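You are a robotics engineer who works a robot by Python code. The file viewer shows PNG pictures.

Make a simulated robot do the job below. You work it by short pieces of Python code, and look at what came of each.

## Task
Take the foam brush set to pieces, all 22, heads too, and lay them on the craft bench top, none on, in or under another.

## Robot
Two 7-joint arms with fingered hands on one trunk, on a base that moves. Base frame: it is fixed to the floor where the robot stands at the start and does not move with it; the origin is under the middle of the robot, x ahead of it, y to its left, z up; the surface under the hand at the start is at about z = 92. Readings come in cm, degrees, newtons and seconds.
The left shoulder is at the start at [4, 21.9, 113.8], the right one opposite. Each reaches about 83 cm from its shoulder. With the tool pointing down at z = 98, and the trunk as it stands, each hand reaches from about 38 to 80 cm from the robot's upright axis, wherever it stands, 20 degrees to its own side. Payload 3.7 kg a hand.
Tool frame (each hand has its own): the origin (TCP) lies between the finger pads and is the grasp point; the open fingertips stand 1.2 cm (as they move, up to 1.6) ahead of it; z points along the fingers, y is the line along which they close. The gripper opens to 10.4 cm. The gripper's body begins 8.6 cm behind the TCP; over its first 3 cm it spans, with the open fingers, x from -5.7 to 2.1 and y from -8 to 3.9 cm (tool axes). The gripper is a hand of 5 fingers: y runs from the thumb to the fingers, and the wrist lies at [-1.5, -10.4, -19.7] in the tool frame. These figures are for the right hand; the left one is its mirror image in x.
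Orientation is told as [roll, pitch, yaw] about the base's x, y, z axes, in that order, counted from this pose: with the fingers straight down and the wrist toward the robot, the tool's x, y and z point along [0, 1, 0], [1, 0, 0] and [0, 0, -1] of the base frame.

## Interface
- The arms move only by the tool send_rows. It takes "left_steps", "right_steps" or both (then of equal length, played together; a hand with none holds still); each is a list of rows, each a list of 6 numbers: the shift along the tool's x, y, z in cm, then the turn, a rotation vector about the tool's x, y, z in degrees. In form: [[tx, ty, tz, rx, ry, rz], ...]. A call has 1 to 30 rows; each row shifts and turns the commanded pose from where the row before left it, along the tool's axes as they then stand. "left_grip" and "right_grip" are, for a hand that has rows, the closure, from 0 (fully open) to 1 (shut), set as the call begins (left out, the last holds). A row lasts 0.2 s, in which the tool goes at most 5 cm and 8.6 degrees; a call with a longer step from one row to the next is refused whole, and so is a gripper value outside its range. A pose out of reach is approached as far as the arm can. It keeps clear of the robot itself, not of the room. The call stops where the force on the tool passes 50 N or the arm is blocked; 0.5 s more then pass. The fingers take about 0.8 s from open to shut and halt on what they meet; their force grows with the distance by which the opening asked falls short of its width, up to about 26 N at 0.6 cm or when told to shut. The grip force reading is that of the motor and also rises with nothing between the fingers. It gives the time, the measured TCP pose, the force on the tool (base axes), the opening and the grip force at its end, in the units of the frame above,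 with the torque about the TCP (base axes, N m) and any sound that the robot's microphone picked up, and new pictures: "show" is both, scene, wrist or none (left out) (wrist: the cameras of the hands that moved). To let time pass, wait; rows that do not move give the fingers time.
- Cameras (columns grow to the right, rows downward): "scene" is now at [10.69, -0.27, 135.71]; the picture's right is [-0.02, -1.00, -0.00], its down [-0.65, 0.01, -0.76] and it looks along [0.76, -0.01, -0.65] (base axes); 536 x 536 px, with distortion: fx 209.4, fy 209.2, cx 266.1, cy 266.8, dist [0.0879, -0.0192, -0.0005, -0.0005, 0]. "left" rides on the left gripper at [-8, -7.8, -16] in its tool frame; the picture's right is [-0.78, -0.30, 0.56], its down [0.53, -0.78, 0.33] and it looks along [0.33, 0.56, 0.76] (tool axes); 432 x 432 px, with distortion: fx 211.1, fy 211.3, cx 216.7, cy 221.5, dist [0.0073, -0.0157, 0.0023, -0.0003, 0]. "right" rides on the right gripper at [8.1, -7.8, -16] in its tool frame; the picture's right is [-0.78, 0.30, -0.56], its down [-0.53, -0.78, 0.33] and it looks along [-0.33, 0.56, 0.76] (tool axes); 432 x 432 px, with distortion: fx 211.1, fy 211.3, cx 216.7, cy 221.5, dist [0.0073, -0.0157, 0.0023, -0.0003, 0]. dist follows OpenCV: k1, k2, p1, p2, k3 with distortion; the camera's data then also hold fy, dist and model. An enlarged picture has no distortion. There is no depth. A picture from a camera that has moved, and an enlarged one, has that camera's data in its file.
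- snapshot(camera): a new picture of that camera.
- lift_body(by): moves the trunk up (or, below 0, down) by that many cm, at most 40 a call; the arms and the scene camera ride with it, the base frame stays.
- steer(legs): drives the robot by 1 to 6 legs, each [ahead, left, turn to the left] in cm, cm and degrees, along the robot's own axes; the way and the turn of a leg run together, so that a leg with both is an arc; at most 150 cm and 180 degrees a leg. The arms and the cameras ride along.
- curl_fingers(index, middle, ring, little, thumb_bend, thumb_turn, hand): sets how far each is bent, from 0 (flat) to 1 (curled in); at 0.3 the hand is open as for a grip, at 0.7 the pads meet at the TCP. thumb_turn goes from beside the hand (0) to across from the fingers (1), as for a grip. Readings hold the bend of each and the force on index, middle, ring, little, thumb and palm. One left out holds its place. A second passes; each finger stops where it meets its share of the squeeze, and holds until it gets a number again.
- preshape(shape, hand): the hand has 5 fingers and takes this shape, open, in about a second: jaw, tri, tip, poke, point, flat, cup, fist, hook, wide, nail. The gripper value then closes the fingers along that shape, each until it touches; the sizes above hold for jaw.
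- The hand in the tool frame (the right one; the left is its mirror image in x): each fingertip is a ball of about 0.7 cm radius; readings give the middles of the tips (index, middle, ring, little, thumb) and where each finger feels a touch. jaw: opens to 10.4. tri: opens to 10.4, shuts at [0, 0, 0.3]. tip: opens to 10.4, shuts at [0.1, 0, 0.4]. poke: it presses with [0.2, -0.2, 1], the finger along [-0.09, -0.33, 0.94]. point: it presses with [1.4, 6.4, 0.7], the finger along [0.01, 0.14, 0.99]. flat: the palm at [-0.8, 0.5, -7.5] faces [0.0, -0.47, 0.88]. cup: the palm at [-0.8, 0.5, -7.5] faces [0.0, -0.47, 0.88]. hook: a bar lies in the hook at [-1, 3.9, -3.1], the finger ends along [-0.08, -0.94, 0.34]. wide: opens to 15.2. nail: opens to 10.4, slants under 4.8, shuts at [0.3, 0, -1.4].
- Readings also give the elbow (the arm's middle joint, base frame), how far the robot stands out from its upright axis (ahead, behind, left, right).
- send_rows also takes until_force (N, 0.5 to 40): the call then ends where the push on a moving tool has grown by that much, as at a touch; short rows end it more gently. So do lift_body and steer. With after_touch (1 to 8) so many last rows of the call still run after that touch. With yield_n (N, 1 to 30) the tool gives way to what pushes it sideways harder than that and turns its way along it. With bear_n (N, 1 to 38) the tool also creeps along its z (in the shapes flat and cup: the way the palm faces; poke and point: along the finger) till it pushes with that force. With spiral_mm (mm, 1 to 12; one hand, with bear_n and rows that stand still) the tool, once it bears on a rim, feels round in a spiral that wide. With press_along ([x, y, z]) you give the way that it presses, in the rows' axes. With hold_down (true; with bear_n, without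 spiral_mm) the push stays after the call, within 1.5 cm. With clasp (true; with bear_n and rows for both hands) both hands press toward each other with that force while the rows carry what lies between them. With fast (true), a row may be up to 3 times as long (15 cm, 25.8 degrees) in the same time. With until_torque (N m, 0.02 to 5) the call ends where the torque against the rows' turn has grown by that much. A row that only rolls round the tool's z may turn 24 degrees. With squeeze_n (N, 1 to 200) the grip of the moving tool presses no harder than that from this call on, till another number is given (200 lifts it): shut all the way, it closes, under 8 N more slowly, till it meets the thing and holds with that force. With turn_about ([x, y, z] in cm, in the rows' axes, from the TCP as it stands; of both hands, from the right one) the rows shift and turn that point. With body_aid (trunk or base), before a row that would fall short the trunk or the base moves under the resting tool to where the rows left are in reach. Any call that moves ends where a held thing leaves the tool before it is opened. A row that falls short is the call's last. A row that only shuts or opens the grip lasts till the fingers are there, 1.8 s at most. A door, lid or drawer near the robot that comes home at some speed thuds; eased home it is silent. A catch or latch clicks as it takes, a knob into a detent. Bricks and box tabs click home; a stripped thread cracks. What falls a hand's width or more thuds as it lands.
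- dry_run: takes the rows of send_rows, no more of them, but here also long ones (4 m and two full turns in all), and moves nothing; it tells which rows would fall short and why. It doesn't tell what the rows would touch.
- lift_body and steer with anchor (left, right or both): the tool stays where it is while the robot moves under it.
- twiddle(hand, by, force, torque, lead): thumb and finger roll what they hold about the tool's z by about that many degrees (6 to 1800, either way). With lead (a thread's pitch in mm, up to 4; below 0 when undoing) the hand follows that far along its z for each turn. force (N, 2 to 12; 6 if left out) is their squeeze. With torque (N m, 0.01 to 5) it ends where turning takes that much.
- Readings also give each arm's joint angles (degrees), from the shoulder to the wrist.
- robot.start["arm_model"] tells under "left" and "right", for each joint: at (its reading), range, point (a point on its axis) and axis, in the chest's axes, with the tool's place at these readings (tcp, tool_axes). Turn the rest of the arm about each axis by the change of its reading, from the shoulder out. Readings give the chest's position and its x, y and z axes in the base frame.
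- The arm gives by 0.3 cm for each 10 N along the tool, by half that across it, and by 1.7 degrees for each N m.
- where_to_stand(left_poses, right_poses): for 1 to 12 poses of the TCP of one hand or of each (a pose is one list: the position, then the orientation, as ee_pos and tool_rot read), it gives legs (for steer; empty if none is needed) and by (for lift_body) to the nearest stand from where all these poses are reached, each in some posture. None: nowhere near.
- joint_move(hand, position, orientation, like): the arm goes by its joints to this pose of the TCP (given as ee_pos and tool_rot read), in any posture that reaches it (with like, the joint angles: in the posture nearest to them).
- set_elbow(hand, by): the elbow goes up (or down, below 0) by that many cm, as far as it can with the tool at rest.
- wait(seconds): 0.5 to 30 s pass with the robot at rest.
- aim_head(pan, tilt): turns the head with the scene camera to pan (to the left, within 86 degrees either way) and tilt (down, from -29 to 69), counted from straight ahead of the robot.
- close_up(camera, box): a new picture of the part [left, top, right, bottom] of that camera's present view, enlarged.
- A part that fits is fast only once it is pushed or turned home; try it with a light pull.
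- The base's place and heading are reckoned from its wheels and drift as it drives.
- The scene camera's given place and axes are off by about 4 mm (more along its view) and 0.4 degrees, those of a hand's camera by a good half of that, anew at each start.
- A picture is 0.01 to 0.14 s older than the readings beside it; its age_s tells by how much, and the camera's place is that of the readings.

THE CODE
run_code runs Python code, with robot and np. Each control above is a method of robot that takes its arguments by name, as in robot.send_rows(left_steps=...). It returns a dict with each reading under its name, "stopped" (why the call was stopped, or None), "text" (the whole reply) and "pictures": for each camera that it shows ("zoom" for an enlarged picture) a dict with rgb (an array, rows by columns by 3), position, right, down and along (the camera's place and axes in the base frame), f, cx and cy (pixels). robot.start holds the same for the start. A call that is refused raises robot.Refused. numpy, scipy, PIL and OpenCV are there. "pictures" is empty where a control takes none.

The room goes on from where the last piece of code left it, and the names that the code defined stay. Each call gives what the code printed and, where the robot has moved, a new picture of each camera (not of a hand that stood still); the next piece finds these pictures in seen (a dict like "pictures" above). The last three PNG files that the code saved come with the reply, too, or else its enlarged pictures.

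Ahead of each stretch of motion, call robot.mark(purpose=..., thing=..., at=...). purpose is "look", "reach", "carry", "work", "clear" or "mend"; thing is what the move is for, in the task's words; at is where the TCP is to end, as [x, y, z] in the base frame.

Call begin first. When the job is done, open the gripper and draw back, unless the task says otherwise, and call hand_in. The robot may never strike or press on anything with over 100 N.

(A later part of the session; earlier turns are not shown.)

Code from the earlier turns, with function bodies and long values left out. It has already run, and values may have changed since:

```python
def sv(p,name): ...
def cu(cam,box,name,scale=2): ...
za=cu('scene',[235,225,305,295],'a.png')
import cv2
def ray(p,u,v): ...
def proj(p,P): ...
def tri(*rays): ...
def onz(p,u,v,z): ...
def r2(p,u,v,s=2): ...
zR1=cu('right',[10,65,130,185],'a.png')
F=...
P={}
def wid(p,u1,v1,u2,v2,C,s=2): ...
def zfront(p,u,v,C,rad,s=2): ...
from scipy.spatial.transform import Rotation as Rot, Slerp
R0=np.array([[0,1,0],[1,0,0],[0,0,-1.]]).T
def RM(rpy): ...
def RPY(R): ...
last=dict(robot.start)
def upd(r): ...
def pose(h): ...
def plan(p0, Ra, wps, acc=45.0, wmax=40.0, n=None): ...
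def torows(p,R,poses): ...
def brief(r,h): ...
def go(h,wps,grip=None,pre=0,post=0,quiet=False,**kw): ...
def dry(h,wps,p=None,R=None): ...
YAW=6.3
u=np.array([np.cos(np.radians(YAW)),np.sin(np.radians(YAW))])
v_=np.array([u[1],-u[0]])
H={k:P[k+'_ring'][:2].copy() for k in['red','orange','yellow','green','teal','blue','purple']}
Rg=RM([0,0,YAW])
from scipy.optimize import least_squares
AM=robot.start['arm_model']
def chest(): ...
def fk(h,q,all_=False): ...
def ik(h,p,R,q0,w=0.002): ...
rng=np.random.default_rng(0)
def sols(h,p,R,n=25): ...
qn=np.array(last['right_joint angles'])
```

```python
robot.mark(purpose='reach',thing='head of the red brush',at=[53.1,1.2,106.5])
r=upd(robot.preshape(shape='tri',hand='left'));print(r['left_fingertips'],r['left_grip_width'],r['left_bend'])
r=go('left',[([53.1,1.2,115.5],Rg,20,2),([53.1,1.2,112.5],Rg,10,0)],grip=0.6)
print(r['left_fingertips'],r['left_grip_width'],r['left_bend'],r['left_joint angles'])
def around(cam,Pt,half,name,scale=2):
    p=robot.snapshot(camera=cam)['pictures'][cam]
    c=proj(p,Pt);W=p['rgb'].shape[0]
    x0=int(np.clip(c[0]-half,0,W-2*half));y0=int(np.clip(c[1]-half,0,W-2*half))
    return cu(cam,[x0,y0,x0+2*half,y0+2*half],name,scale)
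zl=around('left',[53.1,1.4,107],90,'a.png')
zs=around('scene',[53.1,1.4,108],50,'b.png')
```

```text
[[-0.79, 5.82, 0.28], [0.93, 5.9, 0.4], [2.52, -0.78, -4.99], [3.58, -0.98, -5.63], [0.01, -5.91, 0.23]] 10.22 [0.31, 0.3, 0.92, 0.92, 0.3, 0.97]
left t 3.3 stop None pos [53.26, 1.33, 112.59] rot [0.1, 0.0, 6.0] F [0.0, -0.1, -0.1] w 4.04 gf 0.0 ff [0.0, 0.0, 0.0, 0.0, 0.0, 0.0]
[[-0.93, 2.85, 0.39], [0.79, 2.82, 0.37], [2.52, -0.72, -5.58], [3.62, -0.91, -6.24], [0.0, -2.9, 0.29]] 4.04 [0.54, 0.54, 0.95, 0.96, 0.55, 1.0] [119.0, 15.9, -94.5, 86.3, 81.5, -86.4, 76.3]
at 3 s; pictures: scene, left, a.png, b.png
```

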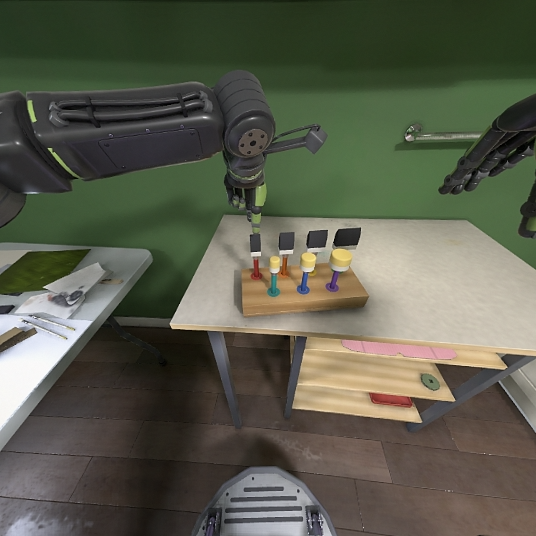

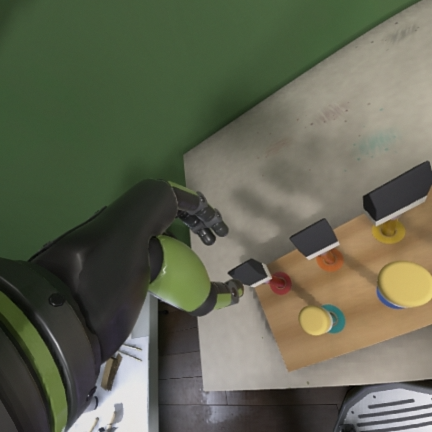

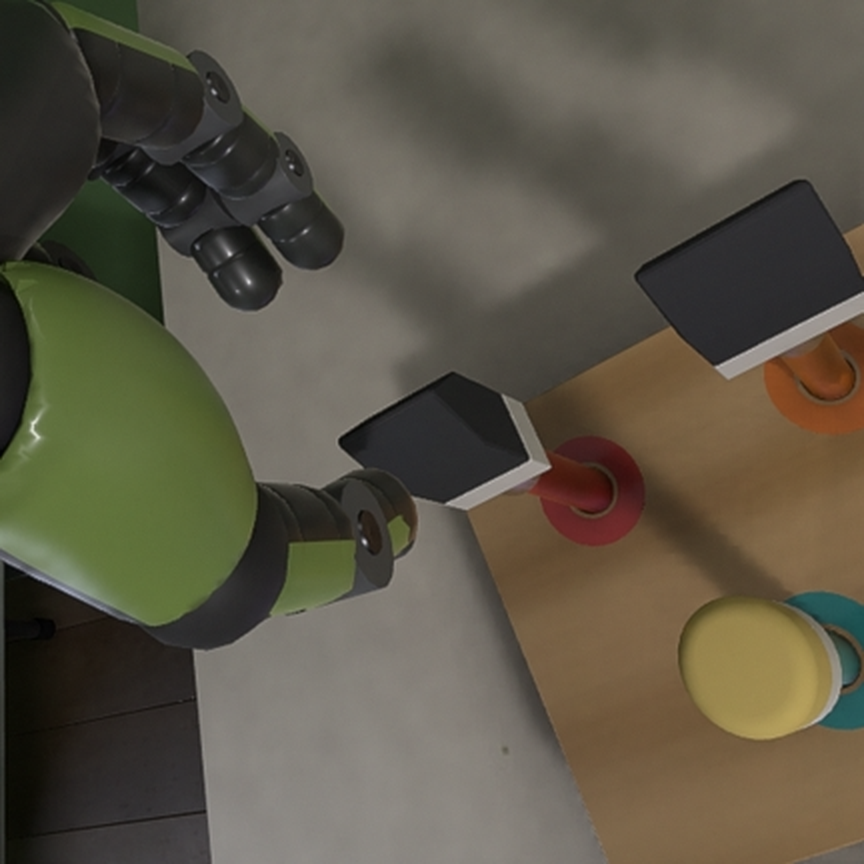

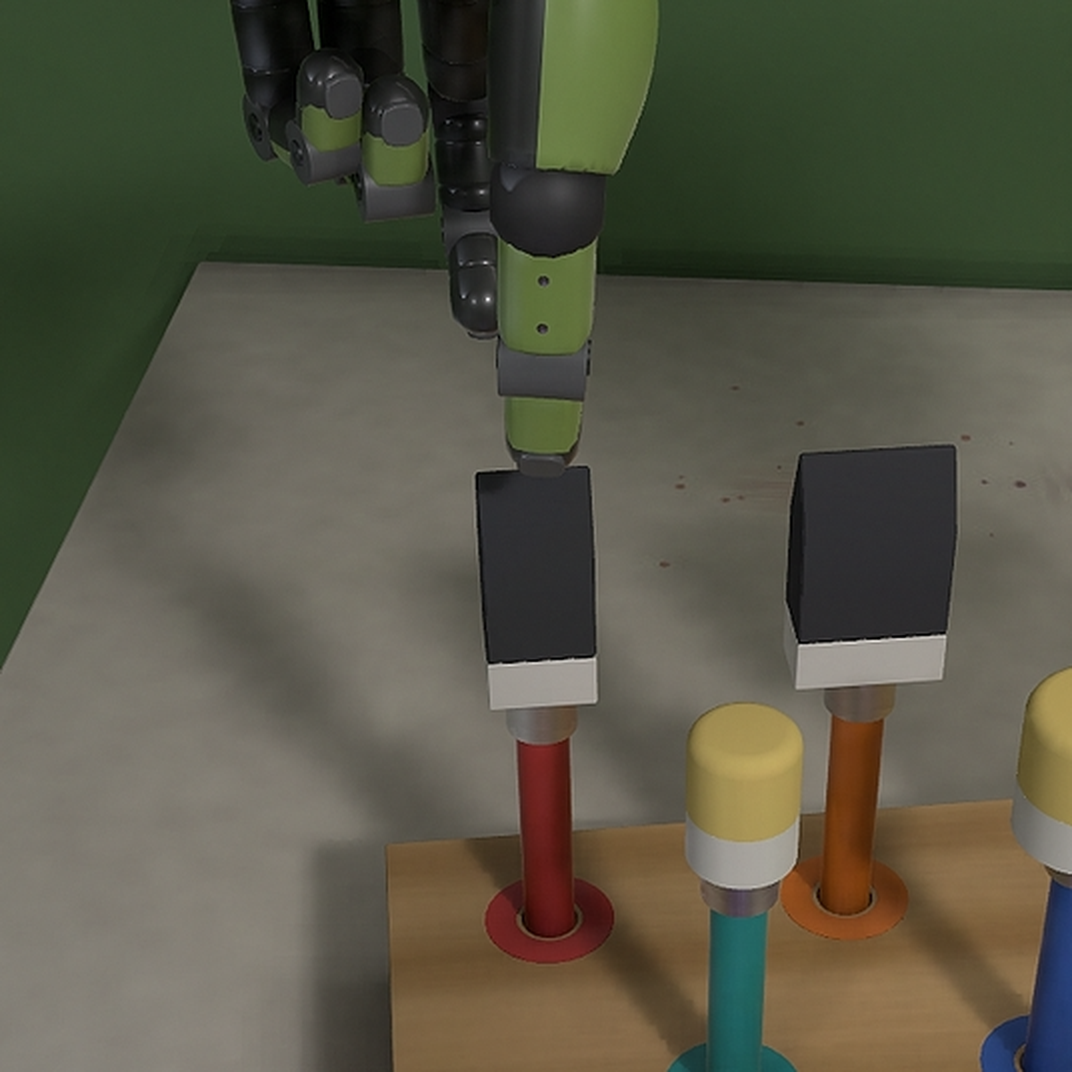

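```python
for k,uv in {'red_top_l':(339,441),'red_top_r':(453,372),'red_plate_br':(551,465),'red_ring':(594,490),'or_top_l':(636,274),'or_top_r':(805,180),'or_plate_bl':(727,379),'teal_top':(748,665)}.items():
    rs=[r2(*a) for a in F[k]]+[r2(zl,*uv)]
    print(k,*tri(*rs), onz(zl,uv[0]/2,uv[1]/2,P[k][2]), tri(r2(*F[k][0]),r2(zl,*uv)))
p,R=pose('left')
for t in last['left_fingertips']:
    print(proj(zl,p+R@np.array(t))*2,proj(zs,p+R@np.array(t))*2)
print(zs['position'],last['chest position'])
```

```text
red_top_l [ 53.03   2.63 109.44] [0.2535607988529613, 0.1366582608591613, 0.13217775734705223, 0.08890469438200833] [ 52.97   2.52 109.46] (array([ 53.05,   2.7 , 109.48]), [0.17109109571910444, 0.17109109571910613])
red_top_r [ 53.44   0.11 109.3 ] [0.3248235972641813, 0.17133028001185072, 0.04668050710651596, 0.45915564784335233] [ 53.35  -0.45 109.48] (array([ 53.63,   0.05, 109.18]), [0.3755943183178104, 0.3755943183178053])
red_plate_br [ 52.35   0.09 103.7 ] [0.25302480590889337, 0.12207753750273402, 0.06507997680672761, 0.07560551272368564] [ 52.32  -0.   103.72] (array([ 52.37,   0.16, 103.77]), [0.16299597276559114, 0.16299597276558803])
red_ring [53.03  1.41 96.3 ] [0.25467185564376804, 0.08261391992537233, 0.17581018210438631] [52.93  1.19 96.43] (array([53.05,  1.45, 96.26]), [0.21429355824493224, 0.21429355824493634])
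or_top_l [ 53.8   -4.46 109.4 ] [0.22640760599209797, 0.13642980842729177, 0.05811144036222469, 0.13310416417368431] [ 53.72  -4.58 109.39] (array([ 53.73,  -4.43, 109.54]), [0.1721349071786209, 0.17213490717861557])
or_top_r [ 54.05  -7.91 109.48] [0.21152332734903181, 0.12250421962467503, 0.03554161908939839, 0.060994837778925545] [ 54.01  -7.97 109.47] (array([ 54.  ,  -7.84, 109.61]), [0.12870801397743137, 0.12870801397744042])
or_plate_bl [ 52.79  -4.56 103.68] [0.2559586613986418, 0.1522034518426852, 0.08190926625631462, 0.06321259318269423] [ 52.74  -4.61 103.66] (array([ 52.75,  -4.47, 103.82]), [0.15246103946746523, 0.15246103946746303])
teal_top [ 47.02  -3.04 106.91] [0.28123298382965434, 0.11338408790362832, 0.06277779994777537, 0.14685438293471278] [ 46.99  -3.19 106.92] (array([ 47.05,  -2.99, 106.97]), [0.21187115821359512, 0.21187115821359606])
[305.4 238.9] [572.32 294.91]
[240.97 282.19] [494.45 299.2 ]
[-15.66 426.9 ] [402.23 107.04]
[-98.83 464.94] [341.11  80.  ]
[360.18 528.04] [553.27 427.43]
[ 10.73  -0.31 135.76] [0.19, -0.04, 113.76]
at 3 s; pictures: none, as the robot has not moved
```

```python
r=go('left',[([53.05,1.4,106.5],Rg,8,0)])
r=upd(robot.send_rows(left_steps=[[0]*6],left_grip=1.0,squeeze_n=10));brief(r,'left');print(r['text'])
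robot.mark(purpose='work',thing='head of the red brush',at=[53.05,1.4,108.7])
p,R=pose('left')
r=go('left',[(p+[0,0,2.2],None,3,0)],until_force=12)
print(r['text'])
zs=around('scene',[53.1,1.4,103],45,'b.png')
zl=around('left',[53.1,1.4,105],80,'a.png')
```

```text
left t 4.7 stop None pos [52.75, 1.37, 106.47] rot [0.2, 0.2, 6.5] F [-0.1, -0.5, 0.2] w 4.04 gf 0.0 ff [0.0, 0.1, 0.1, 0.0, 0.0, 0.0]
left t 6.2 stop None pos [52.78, 1.34, 106.51] rot [0.1, 0.1, 6.5] F [0.0, -0.6, -0.4] w 1.26 gf 9.8 ff [1.6, 2.9, 0.1, 0.1, 4.4, 0.0]
clock: 6.2
left_ee_pos: [52.78, 1.34, 106.51]
left_tool_rot: [0.1, 0.1, 6.5]
left_ft_force: [0.0, -0.6, -0.4]
left_mean force: [0.13, -0.07, 0.31]
left_wrist_torque: [-0.01, 0.0, 0.04]
left_grip_width: 1.26
left_gripper_force: 9.8
left_shape: tri
left_bend: [0.64, 0.64, 0.95, 0.96, 0.66, 1.0]
left_finger forces: [1.6, 2.9, 0.1, 0.1, 4.4, 0.0]
left_fingertips: [[-0.94, 1.56, 0.39], [0.99, 1.34, 0.39], [2.45, -0.68, -5.71], [3.62, -0.91, -6.24], [0.04, -1.5, 0.34]]
left_touch: [[-0.84, 0.9, 0.49], [0.82, 0.91, 0.47], -, -, [-0.01, -0.94, 0.26]]
left_joint angles: [114.7, 17.0, -98.3, 92.7, 76.7, -82.9, 83.1]
left_elbow: [32.25, 29.43, 126.25]
right_ee_pos: [35.88, -27.56, 123.83]
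right_tool_rot: [0.0, 0.1, 0.0]
right_ft_force: [0.0, 0.3, 0.0]
right_mean force: [0.22, -0.12, 0.19]
right_wrist_torque: [0.03, -0.02, -0.03]
right_grip_width: 10.34
right_gripper_force: 0.0
right_shape: jaw
right_bend: [0.3, 0.3, 0.3, 0.3, 0.3, 0.97]
right_finger forces: [0.0, 0.0, 0.0, 0.1, 0.0, 0.1]
right_fingertips: [[0.64, 5.77, 0.32], [-1.03, 5.94, 0.37], [-2.74, 5.89, 0.04], [-4.22, 5.7, -1.95], [-0.01, -5.87, 0.24]]
right_joint angles: [12.3, 135.5, 24.4, 112.1, -53.5, 69.4, -145.0]
right_elbow: [0.85, -43.56, 137.08]
left joints allow a turn about the tool's z of: [140.0, -90.0]
trunk travel left (down, up): [-37.5, 9.6]
robot x, y, heading: [0.33, 0.28, -0.1]
stands out: [58.2, 36.0, 35.4, 51.6]
chest position: [0.19, -0.04, 113.66]
chest axes: [[1.0, 0.0, -0.0012], [0.0, 1.0, 0.0012], [0.0012, -0.0012, 1.0]]
head pan, tilt: [-1.0, 40.4]
left t 7.6 stop None pos [52.76, 1.28, 108.75] rot [0.2, 0.1, 6.5] F [0.1, 0.7, -1.2] w 1.22 gf 9.9 ff [4.3, 6.2, 0.0, 0.0, 10.4, 0.0]
clock: 7.6
left_ee_pos: [52.76, 1.28, 108.75]
left_tool_rot: [0.2, 0.1, 6.5]
left_ft_force: [0.1, 0.7, -1.2]
left_wrist_torque: [-0.01, -0.02, -0.03]
left_grip_width: 1.22
left_gripper_force: 9.9
left_shape: tri
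left_bend: [0.64, 0.64, 1.0, 1.0, 0.66, 1.0]
left_finger forces: [4.3, 6.2, 0.0, 0.0, 10.4, 0.0]
left_fingertips: [[-0.77, 1.48, 0.4], [0.79, 1.4, 0.38], [2.47, -0.53, -6.46], [3.72, -0.62, -6.98], [0.05, -1.4, 0.33]]
left_touch: [[-0.92, 1.07, 0.36], [0.9, 0.89, 0.46], -, -, [0.0, -0.86, 0.24]]
left_joint angles: [116.2, 16.7, -96.6, 90.9, 78.5, -84.5, 81.0]
left_elbow: [32.09, 29.05, 126.89]
right_ee_pos: [35.85, -27.54, 123.84]
right_tool_rot: [0.0, 0.1, 0.0]
right_ft_force: [0.6, 0.2, 0.1]
right_wrist_torque: [-0.05, 0.01, -0.01]
right_grip_width: 10.34
right_gripper_force: 0.0
right_shape: jaw
right_bend: [0.3, 0.3, 0.3, 0.3, 0.3, 0.97]
right_finger forces: [0.0, 0.0, 0.0, 0.0, 0.1, 0.0]
right_fingertips: [[0.64, 5.77, 0.32], [-1.03, 5.94, 0.37], [-2.74, 5.89, 0.04], [-4.22, 5.7, -1.95], [-0.01, -5.87, 0.24]]
right_joint angles: [12.4, 135.5, 24.5, 112.1, -53.5, 69.5, -144.9]
right_elbow: [0.85, -43.56, 137.08]
left joints allow a turn about the tool's z of: [140.0, -90.0]
trunk travel left (down, up): [-37.5, 9.6]
robot x, y, heading: [0.33, 0.28, -0.1]
stands out: [58.1, 36.0, 35.2, 51.6]
chest position: [0.18, -0.04, 113.66]
chest axes: [[1.0, 0.0, -0.0012], [0.0, 1.0, 0.0012], [0.0012, -0.0012, 1.0]]
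head pan, tilt: [-1.0, 40.4]
at 8 s; pictures: scene, left, b.png, a.png
```

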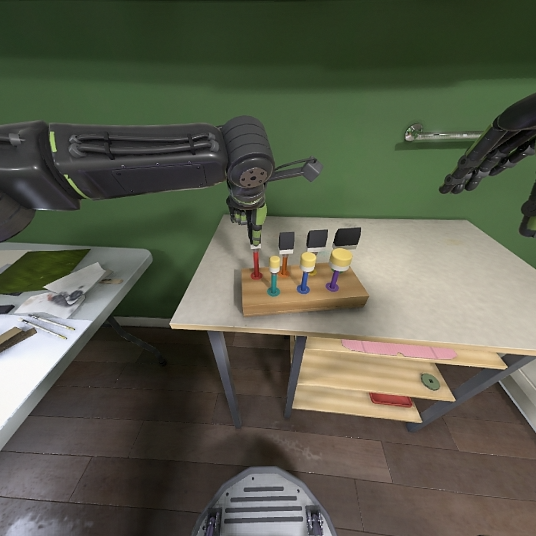

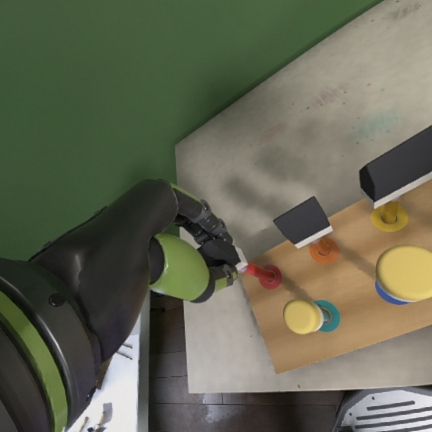

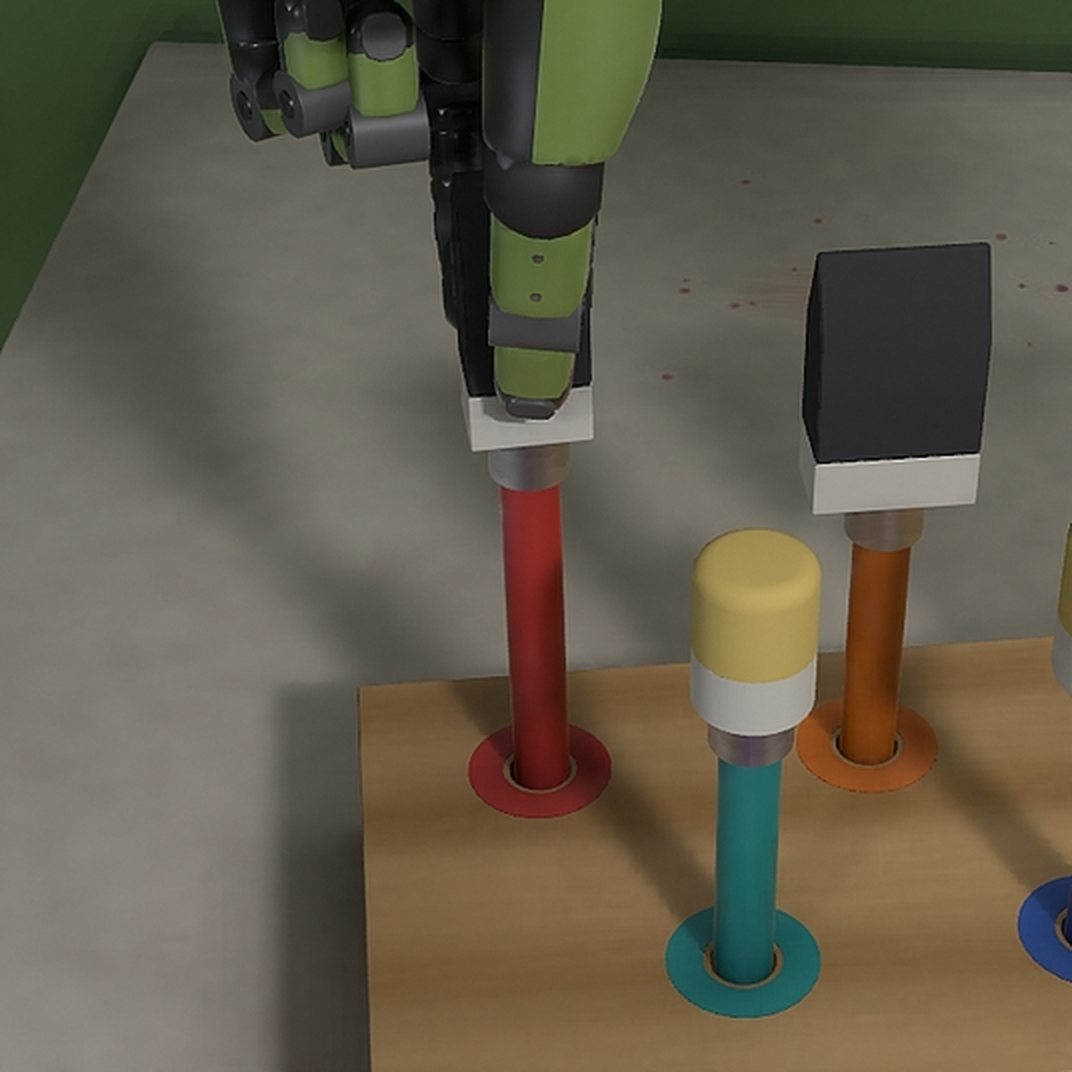

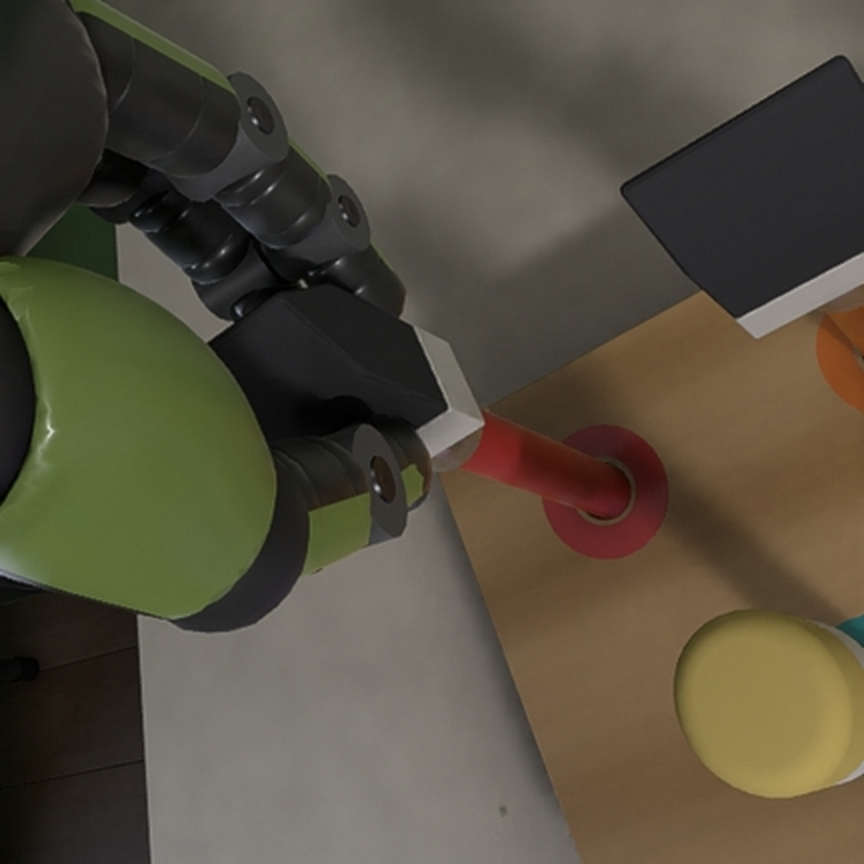

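```python
qn=np.array(last['right_joint angles'])
def track(h,q,poses):
    out=[]
    for p,R in poses:
        q,e=ik(h,p,R,q,w=0.004);out.append((q,e))
    return out
for yaw in(-10,-30,-45):
    print('yaw',yaw)
    wps=[([48,-12,119],RM([90,0,yaw]),22,3),([52,-4,119],None,10,0),([52,-4,119.1],None,10,0),([54,-42,106],RM([10,0,-25]),22,5),([54,-42,93],RM([0,0,-25]),10,0)]
    dry('right',wps)
    for q in sols('right',[52,-4,119],RM([90,0,yaw]),n=14): print('   ',np.round(q),np.round(fk('right',q,True)[2][3]))
```

```text
yaw -10
17 2 every row is in reach
right fingertips at the last pose, as now bent (base frame): [[59.4, -43.8, 92.9], [58.8, -45.4, 92.8], [58.1, -46.9, 93.2], [57.3, -48.2, 95.1], [48.6, -39.4, 93.0]]
    [-56. 130.  56. 119. 155.  23.  43.] [ 23. -45. 125.]
    [ -53.  131.   52.  119.  -29.  -24. -132.] [ 22. -45. 126.]
    [ 40.   2.  -2. 119.  45. -74.  77.] [ 26. -23.  91.]
    [ 40.  -7.   4. 119.  42. -80.  70.] [ 26. -18.  91.]
    [ 42.  14. -10. 119.  48. -64.  87.] [ 26. -29.  92.]
    [ 42. -18.  12. 119.  37. -87.  61.] [ 26. -13.  92.]
    [ 43. -23.  16. 119.  34. -91.  57.] [ 26. -10.  94.]
    [ 43. -23.  16. 119.  34. -91.  57.] [ 26. -10.  94.]
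    [  70.   51.  -57.  119. -141.   29.  -46.] [ 24. -45. 107.]
    [ 70.  51. -58. 119.  39. -29. 134.] [ 24. -45. 107.]
    [ 76.  53. -65. 119.  35. -26. 141.] [ 24. -46. 109.]
    [ 123.   51. -123.  119.  -24.  -23. -139.] [ 23. -45. 124.]
    [ 130.   47. -132.  119.  147.   26.   55.] [ 22. -44. 127.]
yaw -30
18 2 every row is in reach
right fingertips at the last pose, as now bent (base frame): [[59.5, -43.8, 93.0], [58.8, -45.3, 92.9], [58.1, -46.9, 93.3], [57.3, -48.2, 95.2], [48.6, -39.4, 93.0]]
    [ -40.  147.   40.  129.   -3.  -56. -136.] [ 23. -38. 134.]
    [ -40.  147.   40.  129.   -3.  -56. -136.] [ 23. -38. 134.]
    [ 35. -23.  -1. 129.   9. -79.  70.] [22. -9. 91.]
    [ 35. -20.  -2. 129.   9. -79.  73.] [ 23. -11.  91.]
    [ 48.  25. -32. 129.  14. -68. 125.] [ 27. -34.  96.]
    [ 109.   48. -103.  129.    6.  -57. -172.] [ 26. -44. 121.]
    [ 142.   31. -142.  129.   -4.  -56. -133.] [ 22. -37. 135.]
yaw -45
18 2 right hand would fall short: row 7, 8, 9 (row 7: joint 4 at its end (1 is at the shoulder); short by 1.4 cm and 8.0 degrees; another posture of the arm reaches the last pose; with body_aid the robot looks for a place from which the rows are in reach)
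right fingertips at the last pose, as now bent (base frame): [[59.4, -43.8, 92.9], [58.8, -45.4, 92.8], [58.1, -46.9, 93.2], [57.2, -48.2, 95.1], [48.5, -39.4, 93.0]]
    [ -56.  147.   63.  131.   14.  -80. -157.] [ 27. -38. 128.]
    [ -56.  147.   63.  131.   14.  -80. -157.] [ 27. -38. 128.]
    [ -56.  147.   63.  131.   14.  -80. -157.] [ 27. -38. 128.]
    [ 31. -23. -14. 131. -17. -75.  83.] [21. -9. 90.]
    [ 31. -23. -14. 131. 163.  75. -97.] [21. -9. 90.]
    [ 33. -17. -17. 131. 164.  77. -91.] [ 22. -12.  89.]
    [ 50.  16. -38. 131.  -7. -85. 129.] [ 29. -29.  95.]
    [ 74.  34. -65. 131.   2. -86. 159.] [ 31. -38. 107.]
    [ 135.   27. -129.  131.   16.  -77. -145.] [ 26. -35. 133.]
    [ 136.   26. -131.  131. -164.   77.   37.] [ 25. -34. 134.]
    [ 136.   26. -131.  131. -164.   77.   37.] [ 25. -34. 134.]
at 8 s; pictures: scene
```

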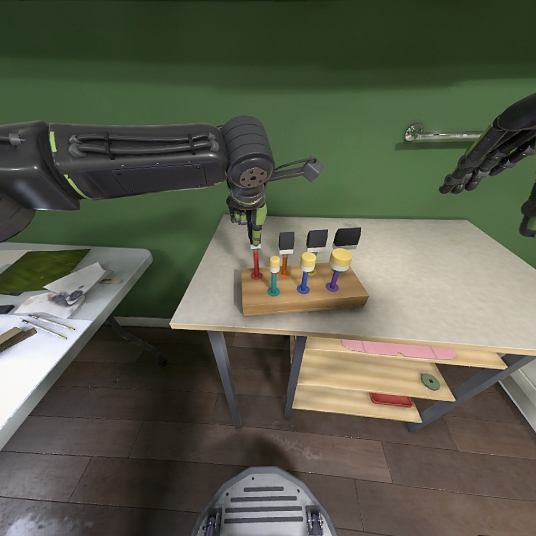

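```python
p,R=pose('left')
r=go('left',[(p+[0.25,0.12,0.4],None,3,0)])
zs=around('scene',[53.1,1.4,101],40,'b.png')
zl=around('left',[53.1,1.4,100],50,'a.png')
```

```text
left t 8.1 stop None pos [53.03, 1.44, 109.09] rot [0.2, 0.1, 6.5] F [0.3, -0.6, 0.6] w 1.21 gf 9.6 ff [4.3, 6.2, 0.0, 0.0, 10.6, 0.1]
at 8 s; pictures: scene, left, b.png, a.png
```

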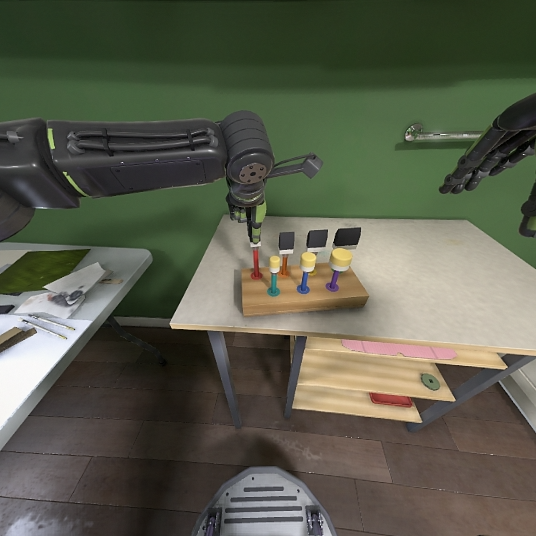

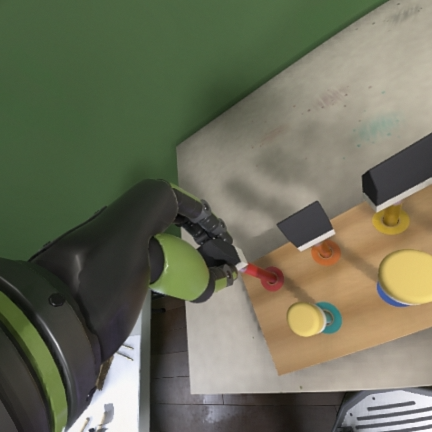

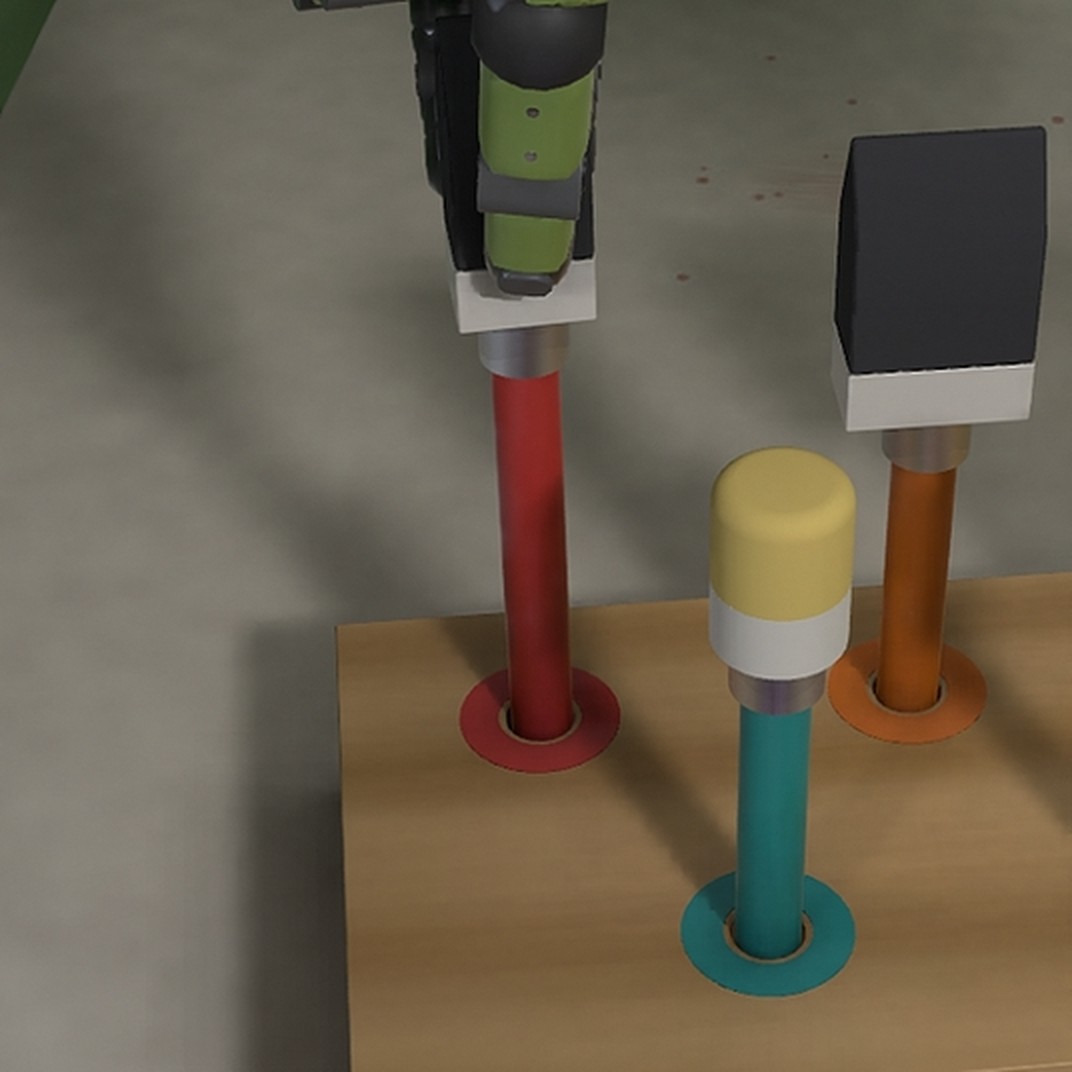

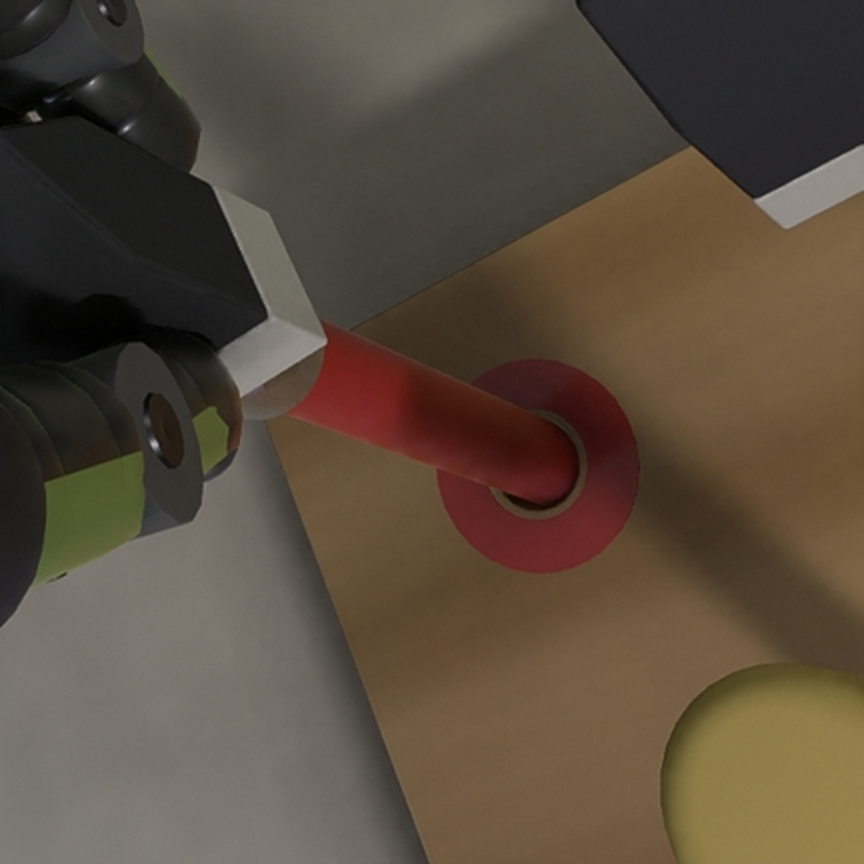

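```python
def rows2(wl,wr,dl=0,dr=0,sync=False):
    pl,Rl=pose('left');pr,Rr=pose('right')
    L=[[0.]*6]*dl+torows(pl,Rl,plan(pl,Rl,wl));Rw=[[0.]*6]*dr+torows(pr,Rr,plan(pr,Rr,wr))
    n=max(len(L),len(Rw))
    if sync:
        L=[[0.]*6]*dl+torows(pl,Rl,plan(pl,Rl,wl,n=n-dl));Rw=[[0.]*6]*dr+torows(pr,Rr,plan(pr,Rr,wr,n=n-dr))
    L+=[[0.]*6]*(n-len(L));Rw+=[[0.]*6]*(n-len(Rw))
    return L,Rw
def go2(wl,wr,gl=None,gr=None,dl=0,dr=0,sync=False,check=True,**kw):
    L,Rw=rows2(wl,wr,dl,dr,sync)
    if check:
        d=robot.dry_run(left_steps=L[:30],right_steps=Rw[:30])['text']
        if 'fall short' in d: print(d);raise RuntimeError('short')
    while L:
        a=dict(kw,left_steps=L[:30],right_steps=Rw[:30])
        if gl is not None:a['left_grip']=gl
        if gr is not None:a['right_grip']=gr
        r=upd(robot.send_rows(**a));L=L[30:];Rw=Rw[30:]
        if r['stopped']:break
    brief(r,'left');brief(r,'right')
    return r
RS=RM([90,0,-12]); HL=np.array([52,-1,126.]); HR=np.array([52,-1,117.7])
p,R=pose('left')
wl=[(p+[0,0,2],None,4,0.5),(p+[0,0,9],None,15,4),(HL,Rg,18,0)]
wr=[(HR-RS[:,2]*12+[0,0,1],RS,22,3),(HR-RS[:,2]*5.5,RS,12,0)]
L,Rw=rows2(wl,wr,sync=True);print(len(L));print(robot.dry_run(left_steps=L,right_steps=Rw)['text'])
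robot.mark(purpose='carry',thing='red brush, to the other hand',at=HL.tolist())
upd(robot.preshape(shape='tri',hand='right'))
r=go2(wl,wr,gr=0.6,sync=True)
print(r['right_joint angles'],r['left_joint angles'],r['right_fingertips'])
zs=around('scene',[52,-1,120],60,'b.png')
zr=around('right',[52,-1,119],110,'a.png')
```

```text
16
every row is in reach
left fingertips at the last pose, as now bent (base frame): [[53.6, -1.6, 125.7], [53.4, 0.1, 125.6], [51.3, 1.5, 132.5], [51.1, 2.7, 133.0], [50.7, -1.1, 125.7]]
right fingertips at the last pose, as now bent (base frame): [[56.5, -7.2, 118.5], [56.6, -7.1, 116.8], [56.5, -7.5, 115.1], [55.9, -9.3, 113.6], [45.0, -4.8, 117.9]]
left t 13.4 stop None pos [52.09, -1.04, 126.09] rot [-0.2, -0.3, 6.7] F [0.2, -0.7, -0.5] w 1.27 gf 10.3 ff [3.4, 5.7, 0.0, 0.0, 9.2, 0.0]
right t 13.4 stop None pos [50.77, -6.29, 117.87] rot [89.9, -0.3, -12.0] F [0.2, 0.0, 0.1] w 4.02 gf 0.0 ff [0.0, 0.1, 0.0, 0.0, 0.0, 0.0]
[-40.7, 134.5, 34.3, 123.6, -40.2, -32.8, -115.1] [129.8, 6.0, -88.2, 63.7, 89.4, -96.0, 63.1] [[0.91, 2.84, 0.39], [-0.81, 2.82, 0.36], [-2.54, -0.76, -5.54], [-3.57, -0.72, -6.23], [-0.04, -2.93, 0.27]]
at 13 s; pictures: scene, right, left, b.png, a.png
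```

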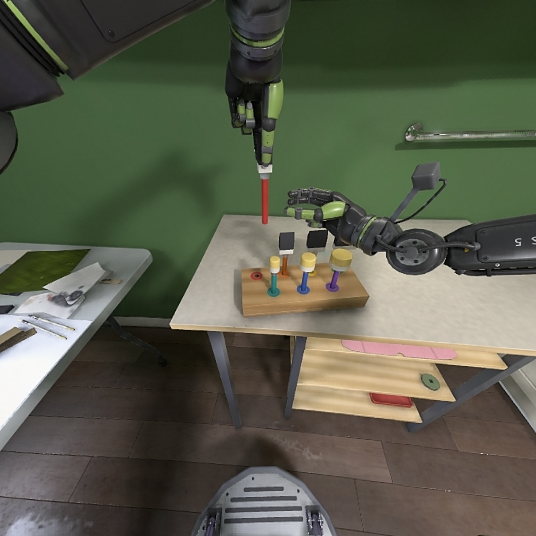

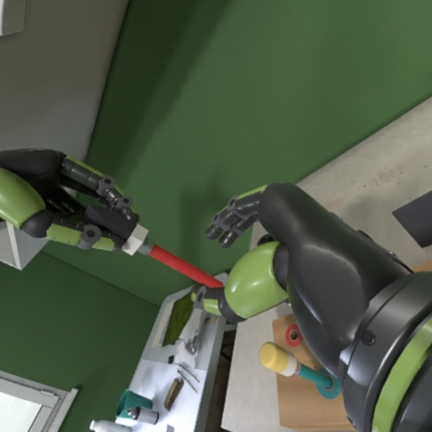

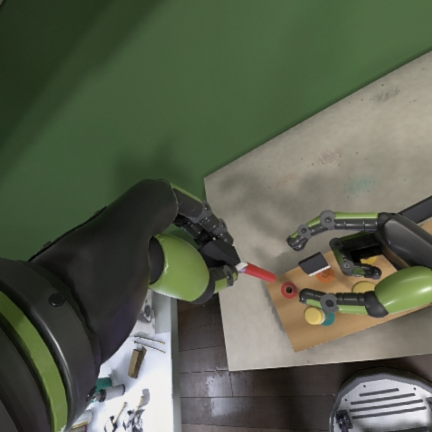

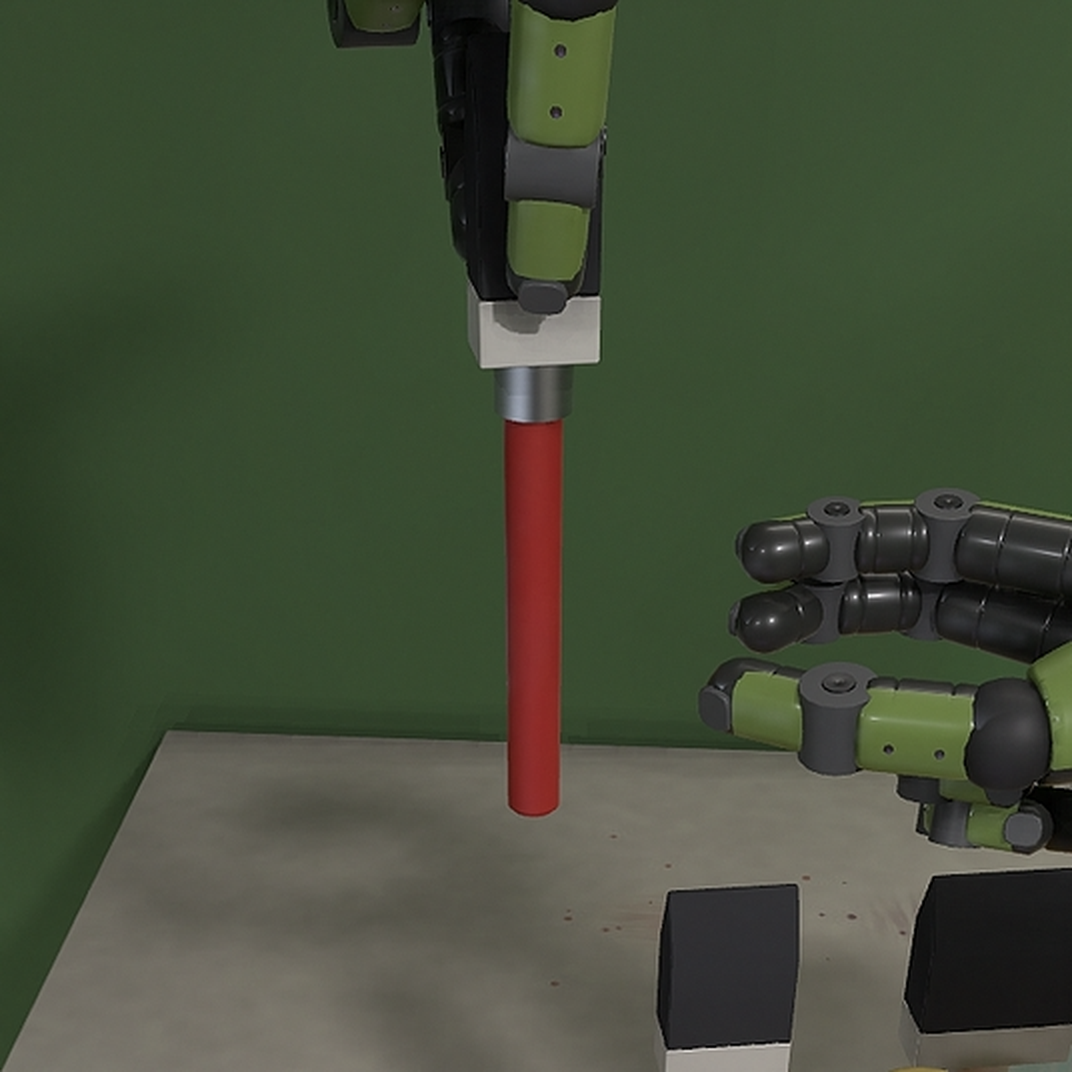

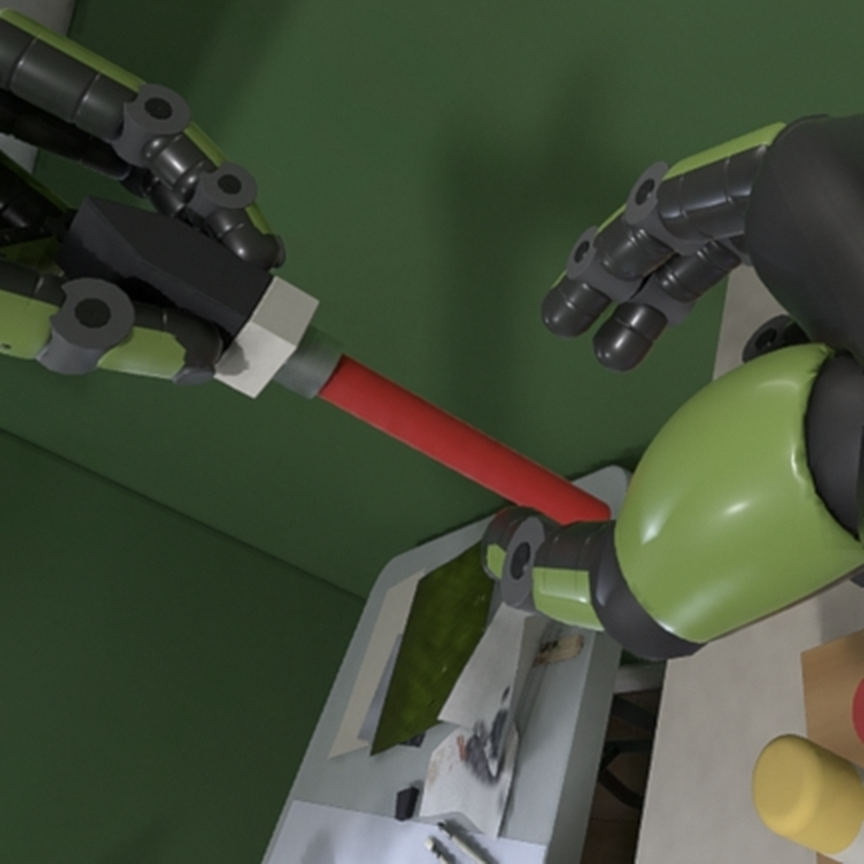

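```python
def plane(p,a,b,s=2):
    o,d1=r2(p,*a,s);_,d2=r2(p,*b,s);n=np.cross(d1,d2);n/=np.linalg.norm(n);return n,n@o
def axis_at(planes,z):
    A=np.array([n[:2] for n,c in planes]);b=np.array([c-n[2]*z for n,c in planes])
    return np.r_[np.linalg.lstsq(A,b,rcond=None)[0],z]
def colmask(p,col):
    hsv=cv2.cvtColor(p['rgb'],cv2.COLOR_RGB2HSV).astype(int);h,s,v=hsv[...,0],hsv[...,1],hsv[...,2]
    lim={'red':(172,186,120),'orange':(7,17,150),'yellow':(20,30,170),'green':(55,78,125),'teal':(80,95,120),'blue':(104,120,120),'purple':(124,145,90)}[col]
    hh=np.where(h<7,h+180,h)
    return (hh>=lim[0])&(hh<=lim[1])&(s>lim[2])&(v>30)
pls=[plane(zs,(534,430),(534,800)),plane(zr,(340,380),(535,486))]
for z in(122,118,114):print(axis_at(pls,z))
C=axis_at(pls,118)
print('ferrule bottom',zfront(zs,534,422,C,0.8),'plate',zfront(zs,540,366,C,0.85),'handle end',zfront(zs,534,815,C,0.55))
p,R=pose('right')
for t in last['right_fingertips']:
    print(p+R@np.array(t),proj(zs,p+R@np.array(t))*2,proj(zr,p+R@np.array(t))*2)
p,R=pose('left')
for t in last['left_fingertips']:
    print(p+R@np.array(t),proj(zs,p+R@np.array(t))*2,proj(zr,p+R@np.array(t))*2)
```

```text
[ 52.21  -0.77 122.  ]
[ 52.29  -0.75 118.  ]
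[ 52.37  -0.73 114.  ]
ferrule bottom 122.38524393809705 plate 123.52227799382717 handle end 113.0027699982445
[ 53.62  -6.5  118.79] [781.14 548.27] [569.26 307.71]
[ 53.61  -6.53 117.07] [776.67 619.93] [621.83 342.37]
[ 48.89 -11.56 115.34] [1017.72  780.04] [827.   464.84]
[ 48.79 -12.24 114.31] [1041.36  822.72] [894.21 482.5 ]
[ 47.96  -5.42 117.81] [756.66 698.01] [525.13 544.33]
[ 53.62  -1.85 125.7 ] [583.86 221.96] [254.47 250.58]
[ 53.3   -0.03 125.73] [496.09 224.62] [224.15 291.2 ]
[ 51.4    1.41 132.62] [ 405.82 -180.2 ] [-101.73  223.59]
[ 51.09   2.53 133.02] [ 338.34 -207.53] [-132.87  246.63]
[ 50.7   -1.15 125.75] [553.29 257.66] [186.39 346.26]
at 13 s; pictures: none, as the robot has not moved
```

```python
def grip(h,g,sq=None,n=1):
    a={h+'_steps':[[0.]*6]*n,h+'_grip':g}
    if sq:a['squeeze_n']=sq
    r=upd(robot.send_rows(**a));brief(r,h);return r
T=np.array([52.29,-0.75,117.7])-0.25*RS[:,2]
robot.mark(purpose='reach',thing='handle of the red brush',at=T.tolist())
r=go('right',[(T,RS,10,0)])
r=grip('right',1.0,20);print(r['right_fingertips'],r['right_touch'] if 'right_touch' in r else None,r['left_ft_force'])
p,R=pose('left')
robot.mark(purpose='work',thing='head of the red brush',at=(p+[0,0,2.4]).tolist())
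r=go('left',[(p+[0,0,2.4],None,2,0)],grip=1.0,squeeze_n=20,until_force=18)
print(r['text'])
zs=around('scene',[52,-1,123],45,'b.png')
zr=around('right',[52,-1,123],90,'a.png')
```

```text
right t 14.7 stop None pos [52.41, -0.87, 117.76] rot [89.9, 0.3, -11.8] F [0.0, 0.9, 0.1] w 4.02 gf 0.1 ff [0.1, 0.0, 0.1, 0.0, 0.0, 0.1]
right t 16.4 stop None pos [52.44, -0.86, 117.75] rot [89.9, 0.3, -11.8] F [1.6, -0.1, 0.2] w 0.06 gf 19.5 ff [3.3, 0.0, 0.1, 0.0, 3.6, 0.1]
[[0.87, 0.53, 0.36], [-0.92, 0.41, 0.26], [-2.52, -0.67, -5.6], [-3.57, -0.72, -6.23], [0.07, -0.64, 0.21]] [[0.85, 0.41, -0.54], None, None, None, [0.13, -0.22, -0.61]] [-0.2, -0.7, -0.1]
left t 18.3 stop None pos [52.14, -1.03, 128.41] rot [-0.5, -0.3, 6.6] F [0.2, -0.6, -0.1] w 1.14 gf 19.6 ff [8.4, 9.5, 0.1, 0.1, 18.2, 0.0]
clock: 18.3
left_ee_pos: [52.14, -1.03, 128.41]
left_tool_rot: [-0.5, -0.3, 6.6]
left_ft_force: [0.2, -0.6, -0.1]
left_wrist_torque: [-0.07, 0.02, -0.03]
left_grip_width: 1.14
left_gripper_force: 19.6
left_shape: tri
left_bend: [0.65, 0.65, 1.0, 1.0, 0.67, 1.0]
left_finger forces: [8.4, 9.5, 0.1, 0.1, 18.2, 0.0]
left_fingertips: [[-0.94, 1.33, 0.41], [0.89, 1.26, 0.38], [2.49, -0.37, -6.54], [3.64, -0.54, -6.95], [0.05, -1.4, 0.33]]
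left_touch: [[-0.92, 0.99, 0.24], [0.93, 0.91, 0.35], -, -, [-0.05, -0.86, 0.29]]
left_joint angles: [131.4, 3.8, -87.1, 57.7, 89.7, -97.8, 59.4]
left_elbow: [27.87, 21.99, 134.69]
right_ee_pos: [52.44, -0.86, 117.73]
right_tool_rot: [89.9, 0.3, -11.8]
right_ft_force: [0.6, -0.2, 1.1]
right_wrist_torque: [-0.04, -0.03, -0.01]
right_grip_width: 0.0
right_gripper_force: 20.0
right_shape: tri
right_bend: [0.7, 0.72, 1.0, 1.0, 0.73, 1.0]
right_finger forces: [1.0, 0.0, 0.1, 0.0, 1.0, 0.0]
right_fingertips: [[0.81, 0.47, 0.38], [-0.95, 0.11, 0.08], [-2.5, -0.33, -6.6], [-3.7, -0.61, -7.03], [0.01, -0.05, 0.14]]
right_touch: [[1.0, 0.81, -1.86], -, -, -, [0.26, -0.42, -2.14]]
right_joint angles: [-47.7, 142.7, 43.2, 119.9, -28.2, -35.8, -123.3]
right_elbow: [24.27, -39.71, 130.3]
left joints allow a turn about the tool's z of: [90.0, -40.0]
trunk travel left (down, up): [-37.5, 9.6]
robot x, y, heading: [0.33, 0.28, -0.1]
stands out: [57.3, 35.9, 28.7, 47.8]
chest position: [0.23, -0.15, 113.64]
chest axes: [[1.0, 0.0, -0.0022], [0.0, 1.0, 0.001], [0.0022, -0.001, 1.0]]
head pan, tilt: [-1.0, 40.4]
at 18 s; pictures: scene, right, left, b.png, a.png
```

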